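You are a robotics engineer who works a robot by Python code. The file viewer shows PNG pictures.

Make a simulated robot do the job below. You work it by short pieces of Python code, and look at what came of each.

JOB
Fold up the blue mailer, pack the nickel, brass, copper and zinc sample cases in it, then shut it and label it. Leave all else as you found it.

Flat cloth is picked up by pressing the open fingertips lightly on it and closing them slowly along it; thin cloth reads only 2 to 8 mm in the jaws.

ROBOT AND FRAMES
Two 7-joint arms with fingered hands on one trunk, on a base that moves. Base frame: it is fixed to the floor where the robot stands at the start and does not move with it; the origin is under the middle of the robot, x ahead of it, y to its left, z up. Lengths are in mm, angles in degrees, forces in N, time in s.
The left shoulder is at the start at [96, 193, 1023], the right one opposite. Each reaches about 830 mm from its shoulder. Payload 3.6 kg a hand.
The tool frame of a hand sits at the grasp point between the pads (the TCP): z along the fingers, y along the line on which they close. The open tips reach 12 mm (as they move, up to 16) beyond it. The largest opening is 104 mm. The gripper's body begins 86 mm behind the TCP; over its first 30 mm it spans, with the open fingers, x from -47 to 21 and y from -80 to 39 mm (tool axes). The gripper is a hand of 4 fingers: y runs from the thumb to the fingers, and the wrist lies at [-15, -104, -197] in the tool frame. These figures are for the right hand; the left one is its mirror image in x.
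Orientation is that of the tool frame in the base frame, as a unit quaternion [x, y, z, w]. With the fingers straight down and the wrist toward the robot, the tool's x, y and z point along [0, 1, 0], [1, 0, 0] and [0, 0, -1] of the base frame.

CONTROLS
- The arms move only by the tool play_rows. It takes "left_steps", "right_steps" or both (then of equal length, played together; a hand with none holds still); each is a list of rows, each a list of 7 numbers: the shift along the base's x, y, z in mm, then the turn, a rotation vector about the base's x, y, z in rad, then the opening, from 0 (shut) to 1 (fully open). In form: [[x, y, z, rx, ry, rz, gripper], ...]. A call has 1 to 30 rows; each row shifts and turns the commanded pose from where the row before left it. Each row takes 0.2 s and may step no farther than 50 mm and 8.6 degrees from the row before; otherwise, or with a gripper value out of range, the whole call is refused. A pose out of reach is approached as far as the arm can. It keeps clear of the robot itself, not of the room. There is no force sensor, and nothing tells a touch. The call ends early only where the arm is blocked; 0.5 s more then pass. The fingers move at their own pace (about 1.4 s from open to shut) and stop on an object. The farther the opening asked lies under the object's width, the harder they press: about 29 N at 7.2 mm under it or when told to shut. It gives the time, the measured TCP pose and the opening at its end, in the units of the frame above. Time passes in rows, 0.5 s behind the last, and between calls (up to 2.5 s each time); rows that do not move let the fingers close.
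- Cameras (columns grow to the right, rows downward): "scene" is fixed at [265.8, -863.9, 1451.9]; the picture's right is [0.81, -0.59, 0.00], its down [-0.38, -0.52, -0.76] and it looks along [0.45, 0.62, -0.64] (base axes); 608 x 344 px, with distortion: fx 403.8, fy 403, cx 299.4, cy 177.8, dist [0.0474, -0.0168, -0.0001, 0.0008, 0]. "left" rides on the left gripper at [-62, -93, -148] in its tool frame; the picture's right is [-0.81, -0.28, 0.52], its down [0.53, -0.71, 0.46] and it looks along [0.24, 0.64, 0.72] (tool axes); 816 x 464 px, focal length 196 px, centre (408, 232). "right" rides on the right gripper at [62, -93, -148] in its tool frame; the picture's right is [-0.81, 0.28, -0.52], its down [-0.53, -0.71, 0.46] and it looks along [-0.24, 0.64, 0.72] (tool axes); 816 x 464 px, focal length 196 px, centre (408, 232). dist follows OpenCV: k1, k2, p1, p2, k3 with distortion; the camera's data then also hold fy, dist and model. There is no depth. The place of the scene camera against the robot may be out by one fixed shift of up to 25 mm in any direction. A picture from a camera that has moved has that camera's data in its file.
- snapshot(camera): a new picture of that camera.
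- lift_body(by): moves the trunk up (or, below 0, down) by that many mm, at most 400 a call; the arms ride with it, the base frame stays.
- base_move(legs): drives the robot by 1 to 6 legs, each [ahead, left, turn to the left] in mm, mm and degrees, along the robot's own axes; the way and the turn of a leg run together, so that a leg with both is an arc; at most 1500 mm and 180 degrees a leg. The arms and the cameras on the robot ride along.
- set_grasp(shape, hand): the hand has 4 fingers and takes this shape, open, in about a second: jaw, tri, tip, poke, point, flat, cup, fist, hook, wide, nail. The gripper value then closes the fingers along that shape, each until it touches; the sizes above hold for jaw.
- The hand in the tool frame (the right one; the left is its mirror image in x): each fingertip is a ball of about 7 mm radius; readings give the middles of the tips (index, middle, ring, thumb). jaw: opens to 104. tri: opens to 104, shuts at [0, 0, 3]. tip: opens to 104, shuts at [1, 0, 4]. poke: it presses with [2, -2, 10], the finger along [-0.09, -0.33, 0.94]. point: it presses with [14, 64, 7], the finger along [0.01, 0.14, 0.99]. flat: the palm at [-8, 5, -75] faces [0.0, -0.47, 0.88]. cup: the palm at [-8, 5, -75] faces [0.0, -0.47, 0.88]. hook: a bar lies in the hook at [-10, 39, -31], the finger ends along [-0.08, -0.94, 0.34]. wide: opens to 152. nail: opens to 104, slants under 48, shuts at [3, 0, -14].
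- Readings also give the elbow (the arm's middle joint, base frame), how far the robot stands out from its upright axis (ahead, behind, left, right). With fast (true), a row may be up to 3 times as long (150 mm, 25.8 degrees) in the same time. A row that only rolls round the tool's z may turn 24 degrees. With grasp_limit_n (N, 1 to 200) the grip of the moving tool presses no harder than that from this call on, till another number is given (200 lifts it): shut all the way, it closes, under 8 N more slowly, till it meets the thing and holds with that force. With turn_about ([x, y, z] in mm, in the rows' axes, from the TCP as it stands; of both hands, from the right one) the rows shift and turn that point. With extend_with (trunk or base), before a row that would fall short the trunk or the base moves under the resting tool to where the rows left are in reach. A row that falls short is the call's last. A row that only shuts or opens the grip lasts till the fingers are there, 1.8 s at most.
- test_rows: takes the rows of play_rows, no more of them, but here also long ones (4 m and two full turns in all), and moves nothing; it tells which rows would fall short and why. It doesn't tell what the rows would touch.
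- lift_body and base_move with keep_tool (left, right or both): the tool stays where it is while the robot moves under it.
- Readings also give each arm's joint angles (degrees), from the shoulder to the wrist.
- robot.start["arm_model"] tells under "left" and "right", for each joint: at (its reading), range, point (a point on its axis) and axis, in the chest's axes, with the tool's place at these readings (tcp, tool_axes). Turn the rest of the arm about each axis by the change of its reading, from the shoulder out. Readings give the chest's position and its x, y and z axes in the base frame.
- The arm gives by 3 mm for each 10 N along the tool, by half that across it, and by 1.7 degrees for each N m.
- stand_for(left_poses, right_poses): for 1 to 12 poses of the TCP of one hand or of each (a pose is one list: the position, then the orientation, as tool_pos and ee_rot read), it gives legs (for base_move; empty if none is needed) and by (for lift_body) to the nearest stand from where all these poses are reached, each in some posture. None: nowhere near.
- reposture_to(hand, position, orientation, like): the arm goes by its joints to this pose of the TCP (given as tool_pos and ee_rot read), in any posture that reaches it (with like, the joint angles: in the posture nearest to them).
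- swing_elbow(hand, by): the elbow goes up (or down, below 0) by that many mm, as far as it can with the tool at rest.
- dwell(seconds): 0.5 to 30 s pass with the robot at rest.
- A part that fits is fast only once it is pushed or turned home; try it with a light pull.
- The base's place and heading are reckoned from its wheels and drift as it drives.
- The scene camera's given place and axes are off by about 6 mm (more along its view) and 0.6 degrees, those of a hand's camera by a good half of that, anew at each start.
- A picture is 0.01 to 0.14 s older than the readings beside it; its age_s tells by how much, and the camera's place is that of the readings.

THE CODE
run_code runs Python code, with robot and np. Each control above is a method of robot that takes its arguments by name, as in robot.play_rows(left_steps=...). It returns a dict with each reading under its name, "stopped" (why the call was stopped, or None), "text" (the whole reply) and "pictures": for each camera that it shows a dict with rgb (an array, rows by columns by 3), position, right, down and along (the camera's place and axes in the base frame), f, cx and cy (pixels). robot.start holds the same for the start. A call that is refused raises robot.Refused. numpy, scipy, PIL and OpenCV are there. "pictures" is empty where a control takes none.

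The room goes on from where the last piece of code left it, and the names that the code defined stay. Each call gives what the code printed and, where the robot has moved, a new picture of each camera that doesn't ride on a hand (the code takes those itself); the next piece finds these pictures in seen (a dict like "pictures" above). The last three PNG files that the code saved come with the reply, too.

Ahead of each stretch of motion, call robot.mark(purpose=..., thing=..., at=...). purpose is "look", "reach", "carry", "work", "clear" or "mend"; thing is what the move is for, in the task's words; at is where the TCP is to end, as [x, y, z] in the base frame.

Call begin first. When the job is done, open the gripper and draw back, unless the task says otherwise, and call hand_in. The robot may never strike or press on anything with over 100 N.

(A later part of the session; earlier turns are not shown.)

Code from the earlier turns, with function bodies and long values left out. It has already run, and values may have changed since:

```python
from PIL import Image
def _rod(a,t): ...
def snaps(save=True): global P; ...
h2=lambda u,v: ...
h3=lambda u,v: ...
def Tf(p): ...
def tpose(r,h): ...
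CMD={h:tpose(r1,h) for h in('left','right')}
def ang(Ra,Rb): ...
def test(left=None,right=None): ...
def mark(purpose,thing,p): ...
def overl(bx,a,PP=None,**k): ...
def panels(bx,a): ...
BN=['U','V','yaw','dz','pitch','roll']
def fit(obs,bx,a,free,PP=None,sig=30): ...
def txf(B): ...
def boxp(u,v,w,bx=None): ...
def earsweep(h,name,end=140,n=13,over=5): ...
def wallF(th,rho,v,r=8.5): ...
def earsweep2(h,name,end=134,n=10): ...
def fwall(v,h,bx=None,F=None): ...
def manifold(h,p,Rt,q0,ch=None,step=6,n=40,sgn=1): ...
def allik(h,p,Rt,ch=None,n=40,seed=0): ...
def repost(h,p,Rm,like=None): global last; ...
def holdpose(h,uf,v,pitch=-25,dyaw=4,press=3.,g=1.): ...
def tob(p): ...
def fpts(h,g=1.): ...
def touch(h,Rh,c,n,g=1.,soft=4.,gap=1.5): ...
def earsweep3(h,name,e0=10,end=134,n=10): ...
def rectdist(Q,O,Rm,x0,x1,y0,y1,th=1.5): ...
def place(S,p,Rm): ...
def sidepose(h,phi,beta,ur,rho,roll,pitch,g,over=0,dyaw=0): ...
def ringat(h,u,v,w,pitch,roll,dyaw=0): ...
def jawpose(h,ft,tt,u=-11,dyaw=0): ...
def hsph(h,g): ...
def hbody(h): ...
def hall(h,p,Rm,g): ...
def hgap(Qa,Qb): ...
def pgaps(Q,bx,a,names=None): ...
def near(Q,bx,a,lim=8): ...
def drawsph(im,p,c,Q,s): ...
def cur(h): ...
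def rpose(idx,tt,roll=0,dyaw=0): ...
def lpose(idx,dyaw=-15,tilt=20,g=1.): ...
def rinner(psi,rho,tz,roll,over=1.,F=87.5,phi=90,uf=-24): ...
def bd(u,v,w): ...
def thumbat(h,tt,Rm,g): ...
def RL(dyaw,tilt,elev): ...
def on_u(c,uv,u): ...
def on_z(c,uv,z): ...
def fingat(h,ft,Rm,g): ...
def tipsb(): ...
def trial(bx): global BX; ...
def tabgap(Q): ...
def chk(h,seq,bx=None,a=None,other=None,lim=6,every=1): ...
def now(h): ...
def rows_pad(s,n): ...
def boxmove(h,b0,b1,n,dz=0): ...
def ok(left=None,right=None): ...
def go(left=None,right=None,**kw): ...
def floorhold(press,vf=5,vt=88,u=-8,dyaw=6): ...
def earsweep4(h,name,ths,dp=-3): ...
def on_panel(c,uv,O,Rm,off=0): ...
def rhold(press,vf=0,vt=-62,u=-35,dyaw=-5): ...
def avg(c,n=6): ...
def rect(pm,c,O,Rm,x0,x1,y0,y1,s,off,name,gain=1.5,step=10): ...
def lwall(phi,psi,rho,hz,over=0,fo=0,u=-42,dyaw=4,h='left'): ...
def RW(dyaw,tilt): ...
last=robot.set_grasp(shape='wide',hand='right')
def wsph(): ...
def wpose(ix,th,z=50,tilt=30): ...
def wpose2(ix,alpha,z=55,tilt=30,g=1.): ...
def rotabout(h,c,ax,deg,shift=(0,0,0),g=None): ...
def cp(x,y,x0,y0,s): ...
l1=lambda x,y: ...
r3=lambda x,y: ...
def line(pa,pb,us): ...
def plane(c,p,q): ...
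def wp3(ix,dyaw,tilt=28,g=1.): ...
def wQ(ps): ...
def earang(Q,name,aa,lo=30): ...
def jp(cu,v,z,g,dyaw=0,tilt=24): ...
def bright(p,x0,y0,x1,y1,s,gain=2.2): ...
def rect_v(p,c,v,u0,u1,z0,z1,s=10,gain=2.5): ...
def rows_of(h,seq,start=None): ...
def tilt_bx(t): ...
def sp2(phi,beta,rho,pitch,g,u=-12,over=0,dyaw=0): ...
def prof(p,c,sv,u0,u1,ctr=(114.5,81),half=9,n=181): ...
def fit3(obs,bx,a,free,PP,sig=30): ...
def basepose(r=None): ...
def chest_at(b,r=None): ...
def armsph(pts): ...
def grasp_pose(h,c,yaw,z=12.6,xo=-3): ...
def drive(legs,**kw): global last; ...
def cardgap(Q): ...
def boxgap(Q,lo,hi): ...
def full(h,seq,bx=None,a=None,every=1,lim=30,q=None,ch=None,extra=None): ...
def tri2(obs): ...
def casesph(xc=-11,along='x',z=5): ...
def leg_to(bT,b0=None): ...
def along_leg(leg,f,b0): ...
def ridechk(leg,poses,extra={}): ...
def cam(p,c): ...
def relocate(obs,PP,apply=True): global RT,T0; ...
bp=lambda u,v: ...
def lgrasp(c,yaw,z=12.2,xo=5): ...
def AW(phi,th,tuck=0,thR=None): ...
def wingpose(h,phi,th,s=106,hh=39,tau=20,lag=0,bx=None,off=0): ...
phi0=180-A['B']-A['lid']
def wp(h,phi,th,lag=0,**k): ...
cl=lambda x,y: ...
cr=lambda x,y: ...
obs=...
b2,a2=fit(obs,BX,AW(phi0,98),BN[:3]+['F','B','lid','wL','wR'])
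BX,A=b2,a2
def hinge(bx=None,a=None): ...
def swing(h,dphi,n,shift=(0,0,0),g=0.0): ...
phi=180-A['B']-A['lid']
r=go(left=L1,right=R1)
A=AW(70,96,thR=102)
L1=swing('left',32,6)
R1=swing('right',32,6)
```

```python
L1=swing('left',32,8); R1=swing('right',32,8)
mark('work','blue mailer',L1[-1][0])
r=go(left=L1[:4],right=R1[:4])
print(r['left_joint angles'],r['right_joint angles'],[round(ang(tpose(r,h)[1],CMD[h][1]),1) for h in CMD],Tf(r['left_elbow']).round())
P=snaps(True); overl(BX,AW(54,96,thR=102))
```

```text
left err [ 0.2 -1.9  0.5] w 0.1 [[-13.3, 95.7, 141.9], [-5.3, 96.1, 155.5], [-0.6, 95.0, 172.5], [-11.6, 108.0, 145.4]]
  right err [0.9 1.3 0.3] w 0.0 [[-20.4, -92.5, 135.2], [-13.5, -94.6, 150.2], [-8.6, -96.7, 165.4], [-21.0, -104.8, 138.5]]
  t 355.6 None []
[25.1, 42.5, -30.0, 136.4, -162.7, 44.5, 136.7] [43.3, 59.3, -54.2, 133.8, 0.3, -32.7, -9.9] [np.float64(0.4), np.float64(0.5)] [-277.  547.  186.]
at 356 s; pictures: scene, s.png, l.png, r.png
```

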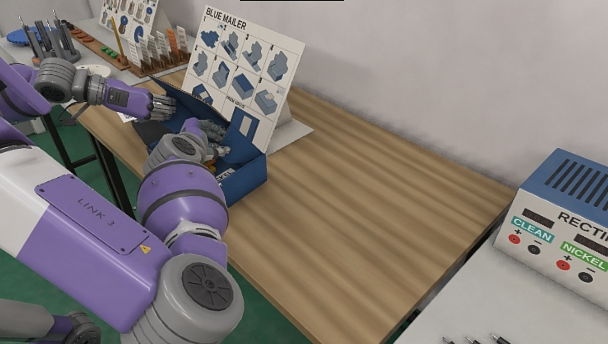

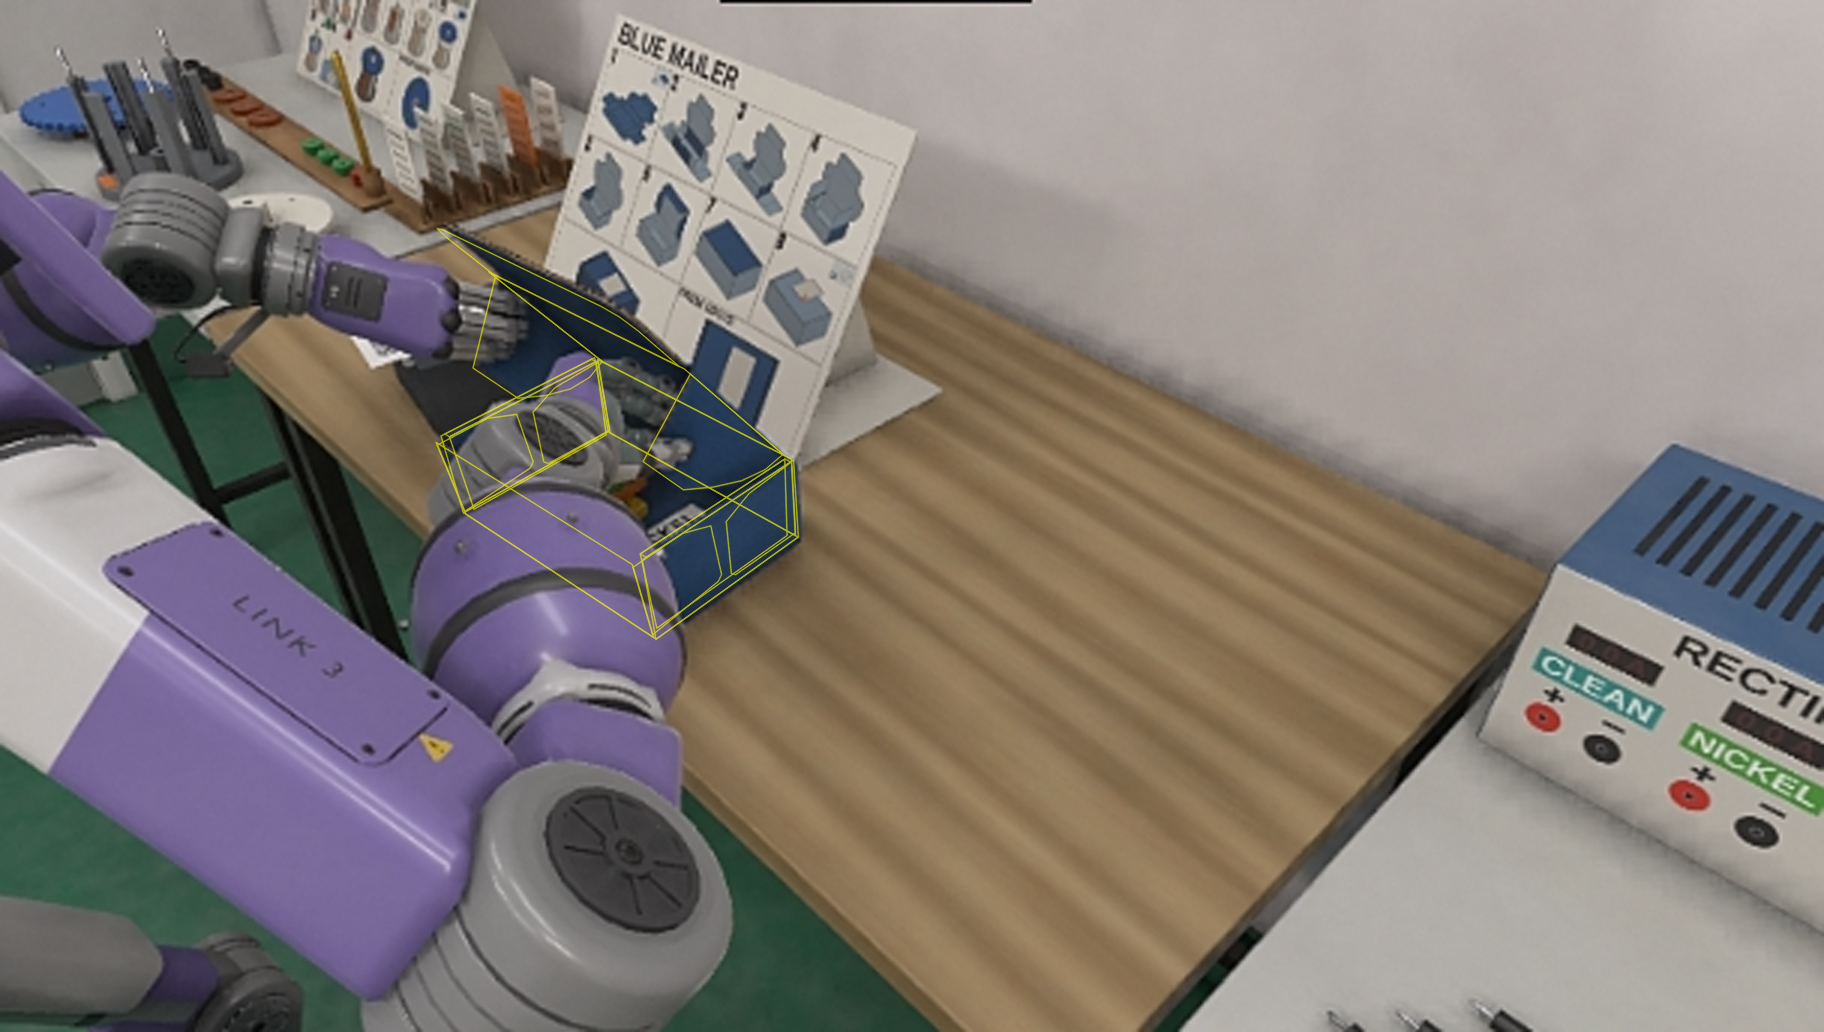

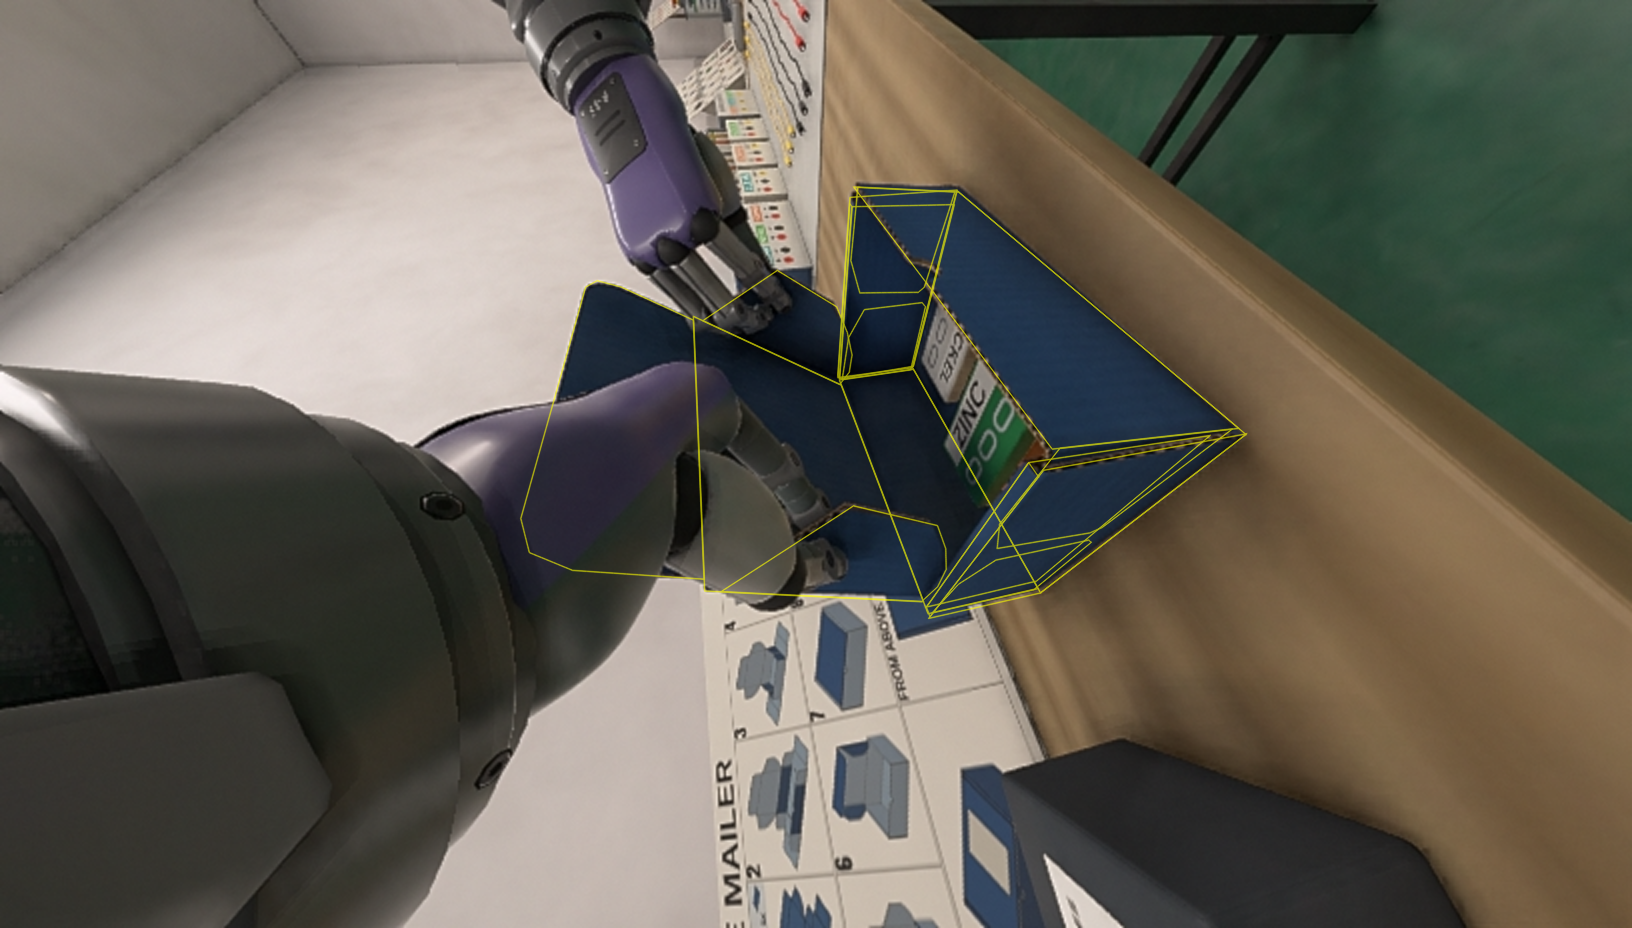

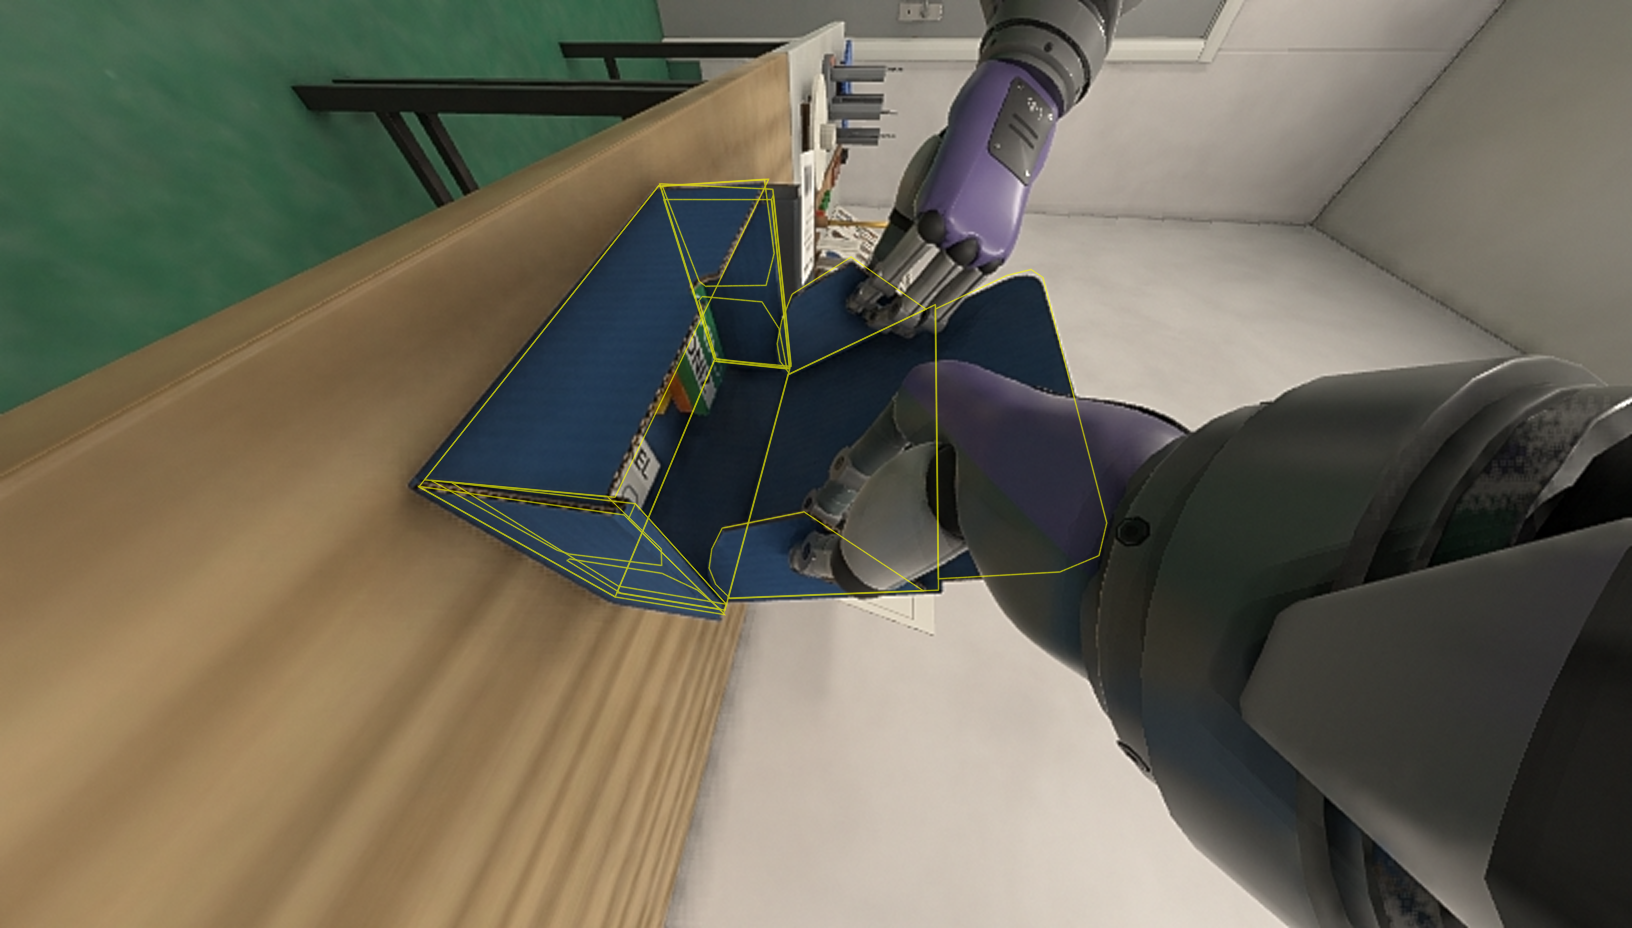

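```python
r=go(left=L1[4:7],right=R1[4:7])
print(r['left_joint angles'],r['right_joint angles'])
mark('clear','blue mailer',CMD['left'][0])
L2=[(CMD['left'][0]+bd(0,4,0),CMD['left'][1],0.24)]*2; R2=[(CMD['right'][0]+bd(0,-6,0),CMD['right'][1],0.24)]*2
r=go(left=L2,right=R2)
P=snaps(True); overl(BX,AW(42,91))
```

```text
left err [0.3 0.3 1.2] w 0.1 [[-24.2, 98.2, 123.0], [-17.9, 97.7, 137.7], [-18.0, 97.1, 154.8], [-23.1, 110.2, 126.1]]
  right err [-0.8  0.1  1.1] w 0.0 [[-31.4, -93.7, 114.2], [-26.1, -94.9, 129.5], [-26.1, -97.9, 146.1], [-32.4, -107.3, 117.8]]
  t 356.6 None []
[7.1, 29.3, -19.8, 132.8, -163.2, 28.5, 110.5] [23.3, 53.0, -43.2, 128.9, -30.7, -20.6, -1.3]
  left err [ 0.5 -1.1  1.3] w 10.6 [[-23.8, 94.7, 123.6], [-17.3, 95.2, 137.9], [-17.1, 93.9, 154.3], [-23.2, 118.3, 125.8]]
  right err [-0.5 -0.6 -1.2] w 7.4 [[-29.9, -97.1, 112.9], [-26.4, -97.0, 128.3], [-24.7, -98.5, 145.1], [-33.1, -119.8, 114.7]]
  t 357.5 None []
at 358 s; pictures: scene, s.png, l.png, r.png
```

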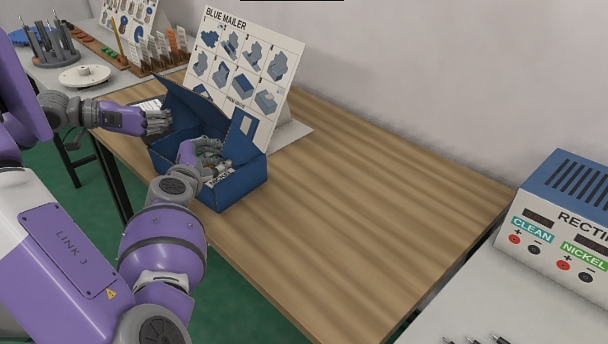

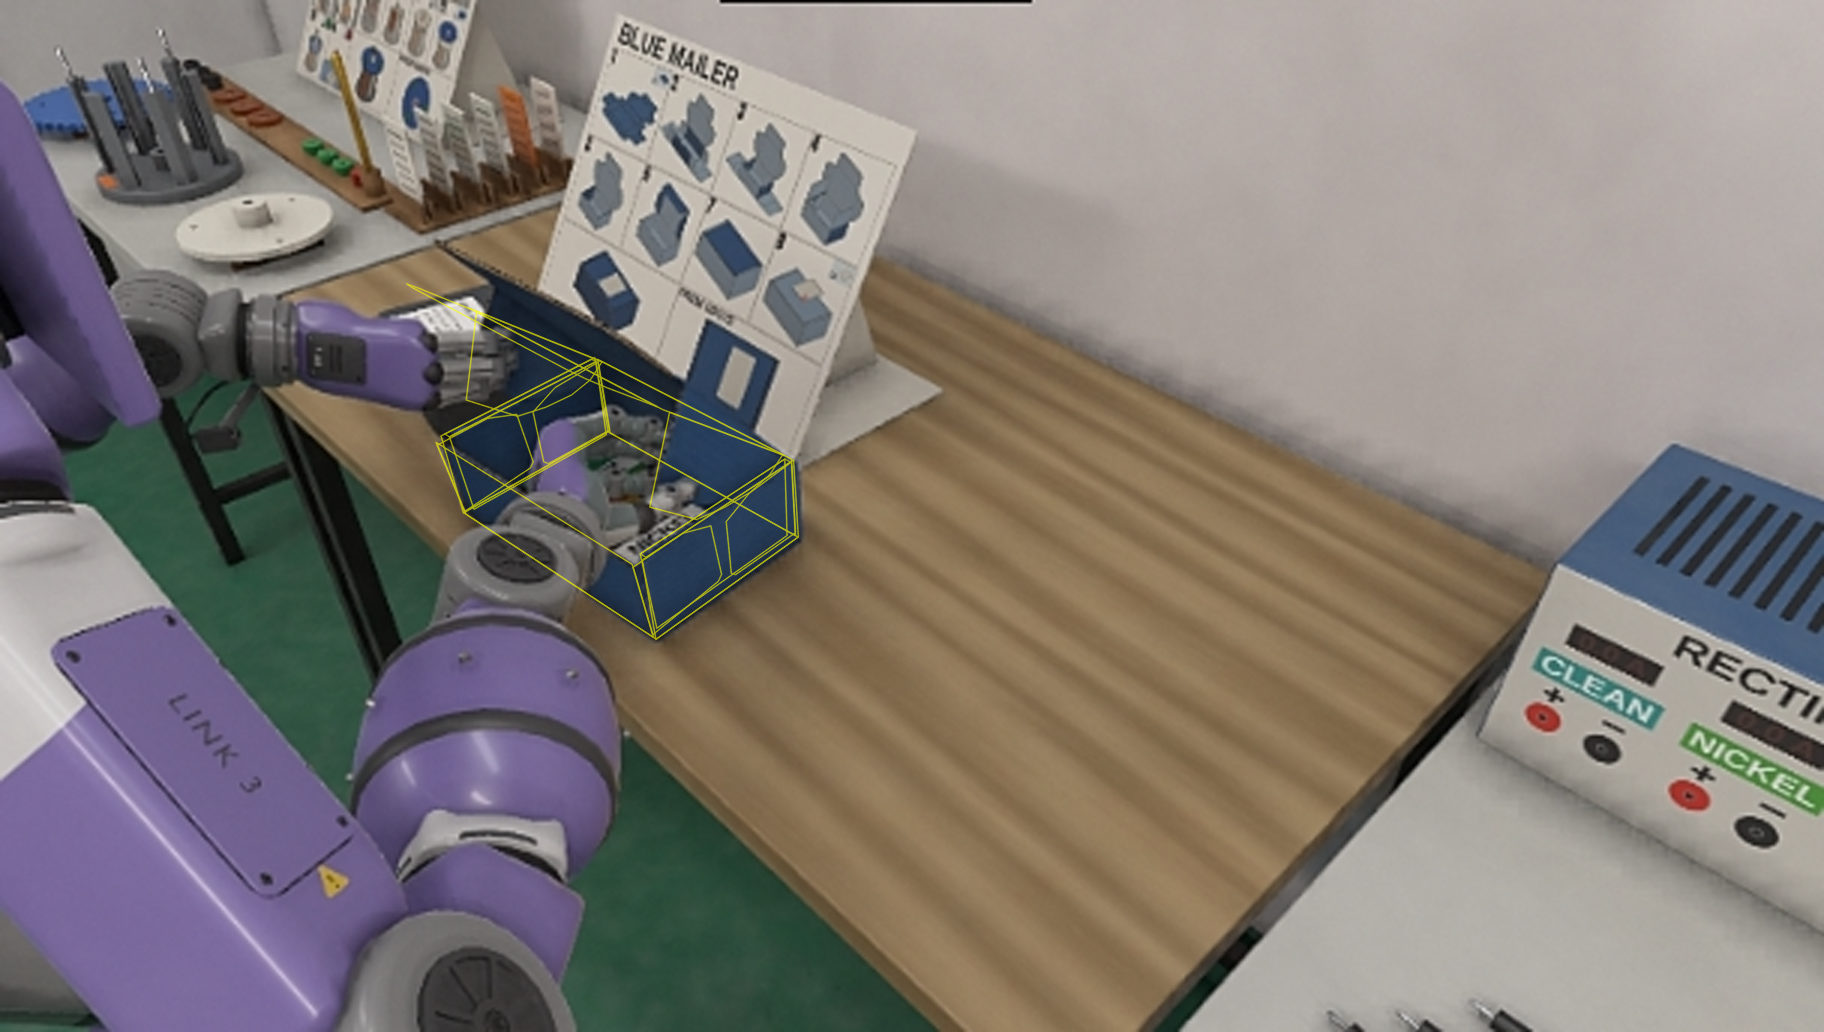

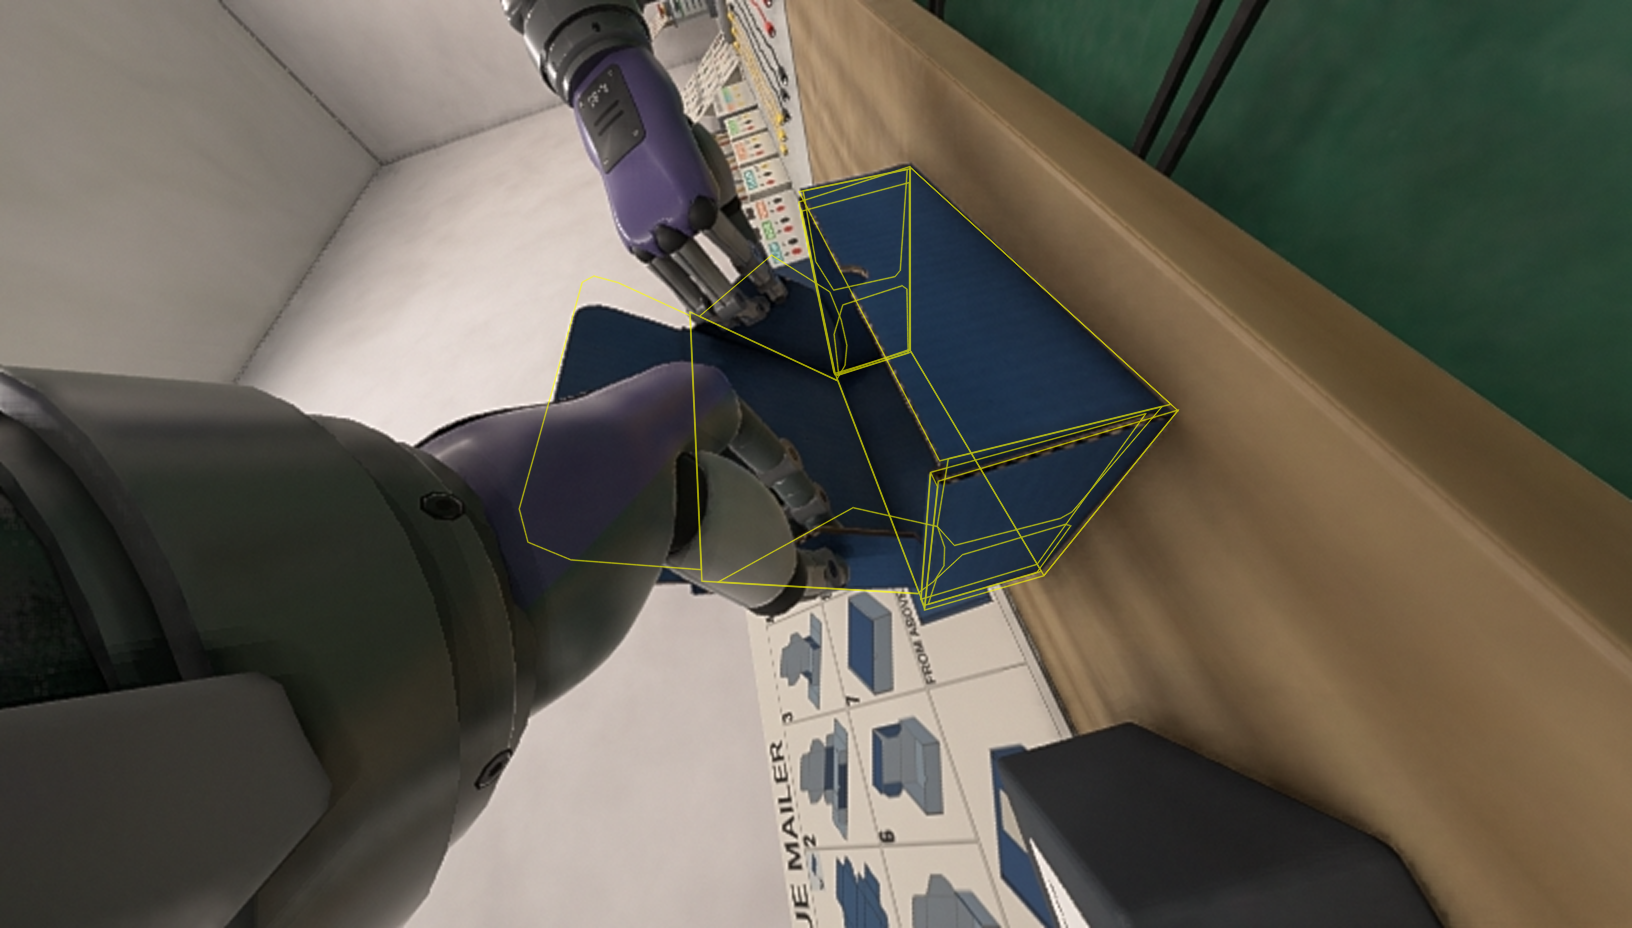

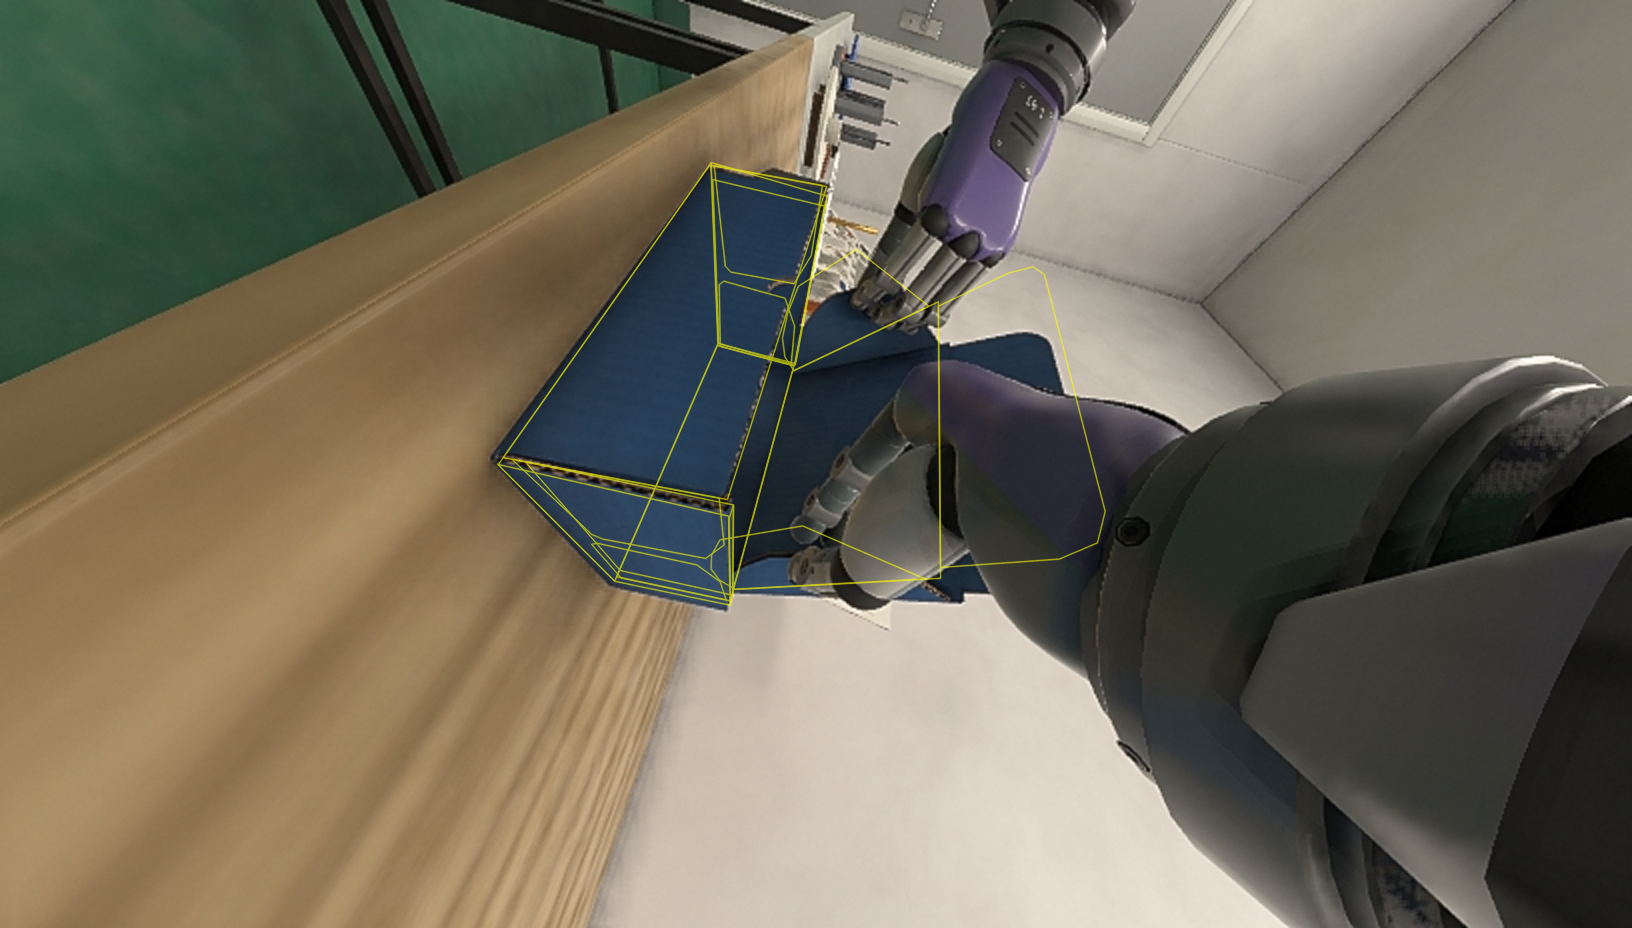

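```python
P20=P={'left':avg('left',4),'right':avg('right',4),'scene':avg('scene',4)}
a=np.asarray(bright(P['left'],330,110,500,320,5,2.6)); b=np.asarray(bright(P['right'],340,110,510,320,5,2.4))
Image.fromarray(np.hstack([a,b])).save('a.png')
Image.fromarray(np.asarray(bright(P['scene'],135,70,280,220,9,1.5))).save('b.png')
obs=[('scene','tuck',4,(437,242)),('scene','lid',3,(679,387)),('scene','lid',2,(493,285)),('right','lid',3,(963,602)),('right','lid',2,(949,343)),('left','lid',2,(692,594)),('left','lid',3,(684,325)),('left','wL',4,(916,536))]
pl,fr=panels(BX,A); print(pl['lid'].round(),pl['tuck'].round())
b2,a2=fit(obs[1:],BX,AW(52,91),['lid','wL'])
print(180-a2['B']-a2['lid'])
```

```text
[[213.  73.  80.]
 [189. 285.  80.]
 [139. 280. 219.]
 [162.  67. 219.]] [[161.  73. 219.]
 [139. 275. 219.]
 [122. 273. 266.]
 [118. 267. 279.]
 [118. 254. 284.]
 [136.  89. 284.]
 [139.  76. 279.]
 [144.  71. 266.]]
fit [123.8, 170.7, 6.2, 1.5, 0.0, 0.0] {'F': 84.7, 'B': 89.3, 'lid': 41.7, 'oL': 90, 'wL': 89.6, 'eBL': 90, 'eFL': 90, 'sL': 90, 'iL': 90, 'eFR': 90, 'eBR': 90, 'oR': 90, 'sR': 90, 'iR': 90, 'wR': 91, 'tuck': 0} res [1.7, 4.6, 8.2, 12.1, 2.9, 3.1, 0.4]
48.962715681787195
at 358 s; pictures: a.png, b.png
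```

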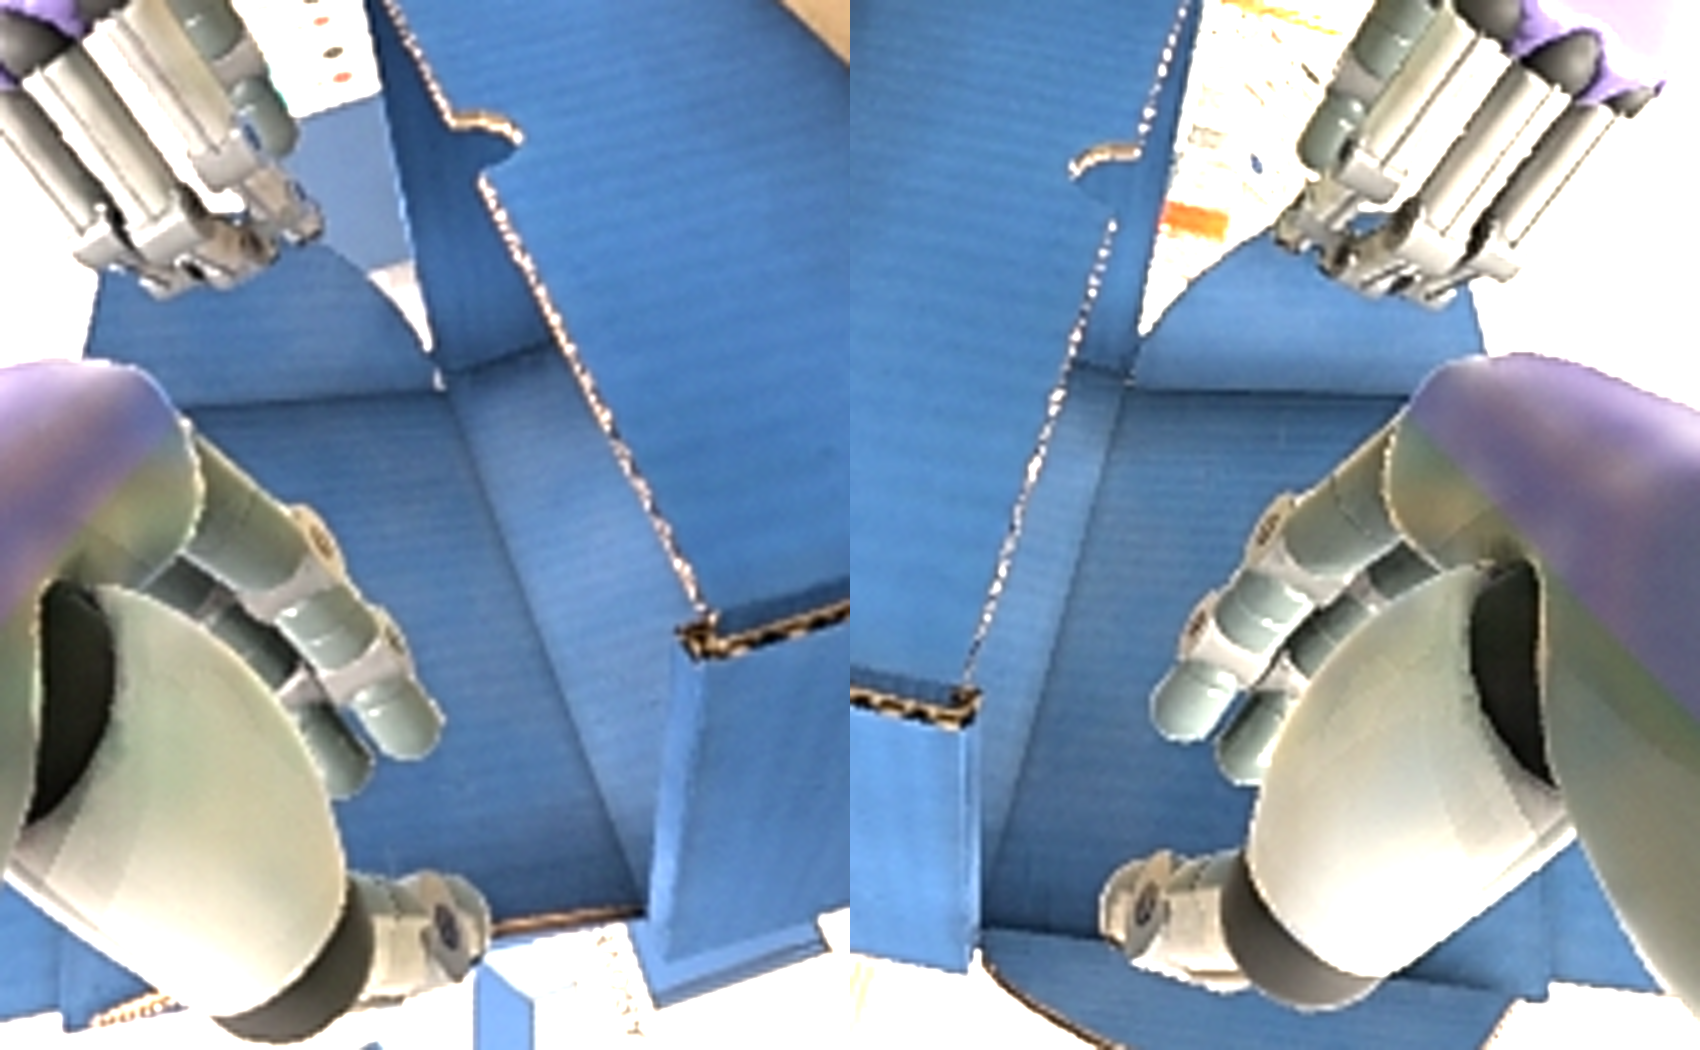

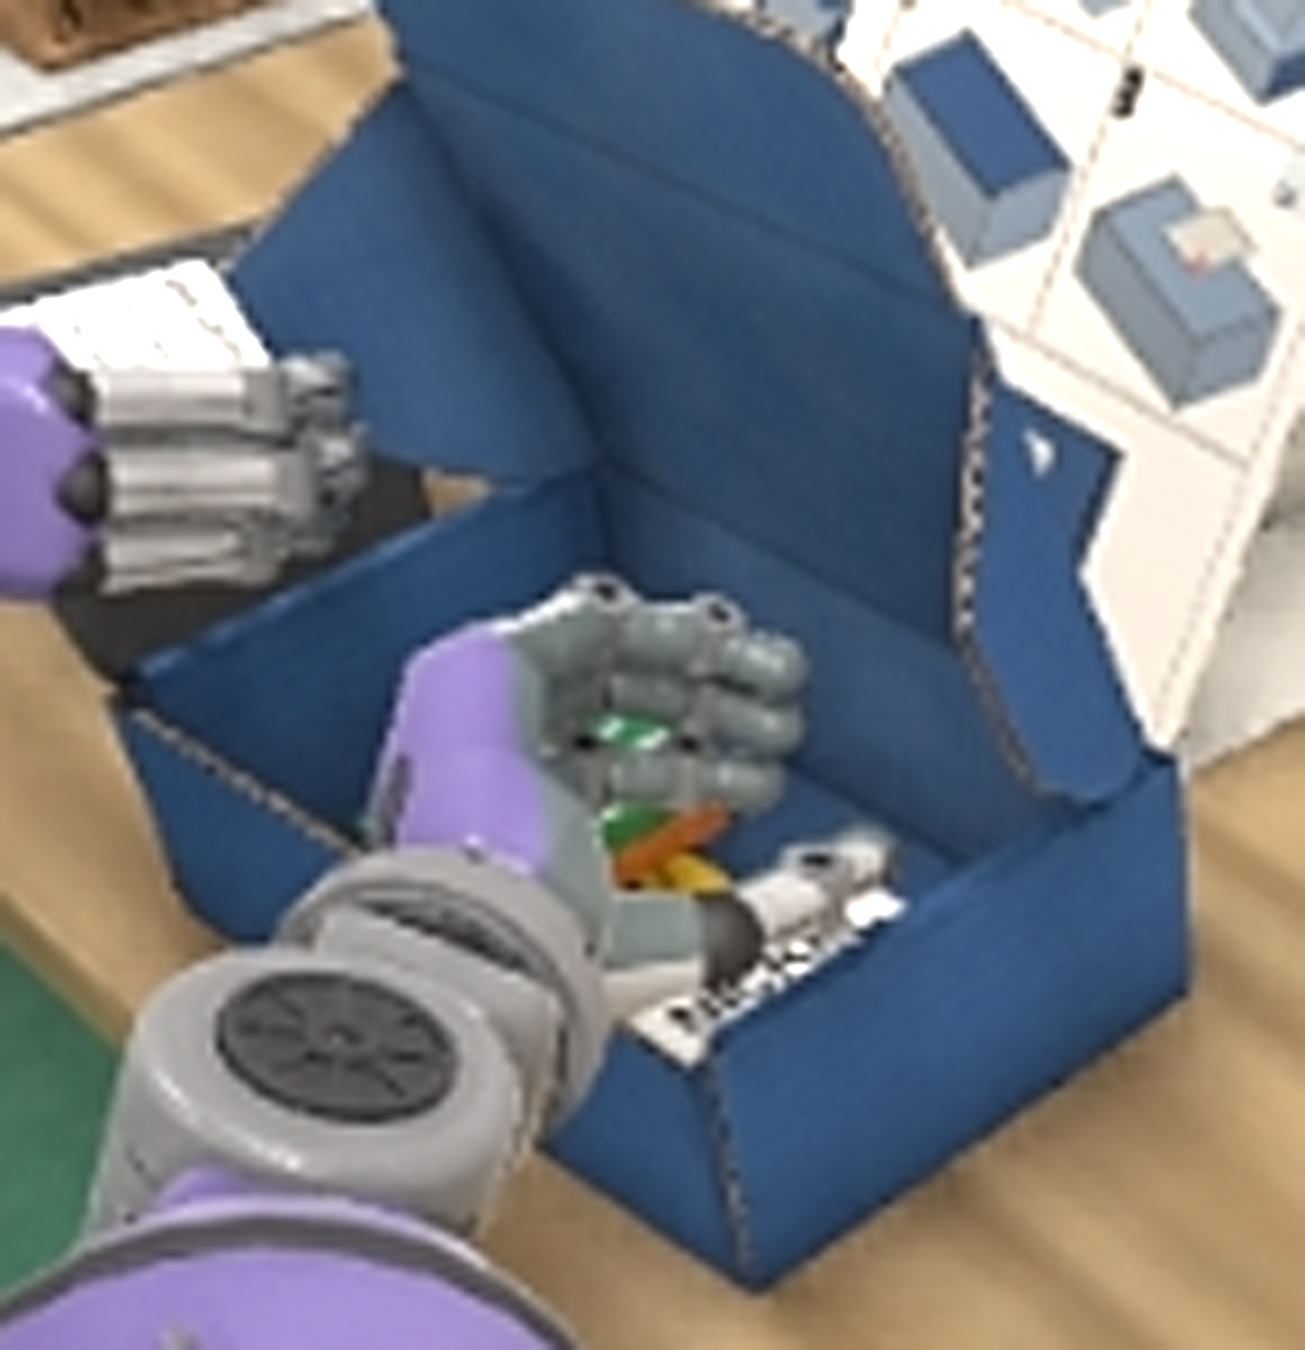

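```python
P21=P={'left':avg('left',4),'right':avg('right',4),'scene':avg('scene',4)}
cs=lambda x,y: tuple(3*np.array(cp(x,y,135,70,9))+1); print(h3(*cs(500,500)),cp(500,500,135,70,9))
obs=[('scene','lid',3,cs(980,320)),('scene','lid',2,cs(403,70)),('scene','wL',5,cs(222,272)),('scene','wR',5,cs(955,635)),('scene','base',(-77,-119),cs(757,1292)),('scene','base',(77,-119),cs(1192,990)),('scene','F',2,cs(108,692)),('scene','F',3,cs(690,1065)),
('right','lid',3,tuple(2*np.array(cp(1545-850,995,340,110,5))+.5)),('left','lid',2,tuple(2*np.array(cp(62,1025,330,110,5))+.5))]
b2,a2=fit(obs,BX,AW(70,60),BN[:3]+['lid','wL','wR'])
print(180-a2['B']-a2['lid']); overl(b2,a2)
```

```text
[190.11111111 125.11111111] [190.11111111 125.11111111]
fit [126.3, 167.8, 5.0, 1.5, 0.0, 0.0] {'F': 84.7, 'B': 89.3, 'lid': 18.2, 'oL': 90, 'wL': 74.6, 'eBL': 90, 'eFL': 90, 'sL': 90, 'iL': 90, 'eFR': 90, 'eBR': 90, 'oR': 90, 'sR': 90, 'iR': 90, 'wR': 58.8, 'tuck': 0} res [0.5, 2.6, 0.2, 0.5, 0.4, 0.4, 0.4, 0.5, 3.9, 2.1]
72.48253424140803
at 358 s; pictures: s.png, l.png, r.png
```

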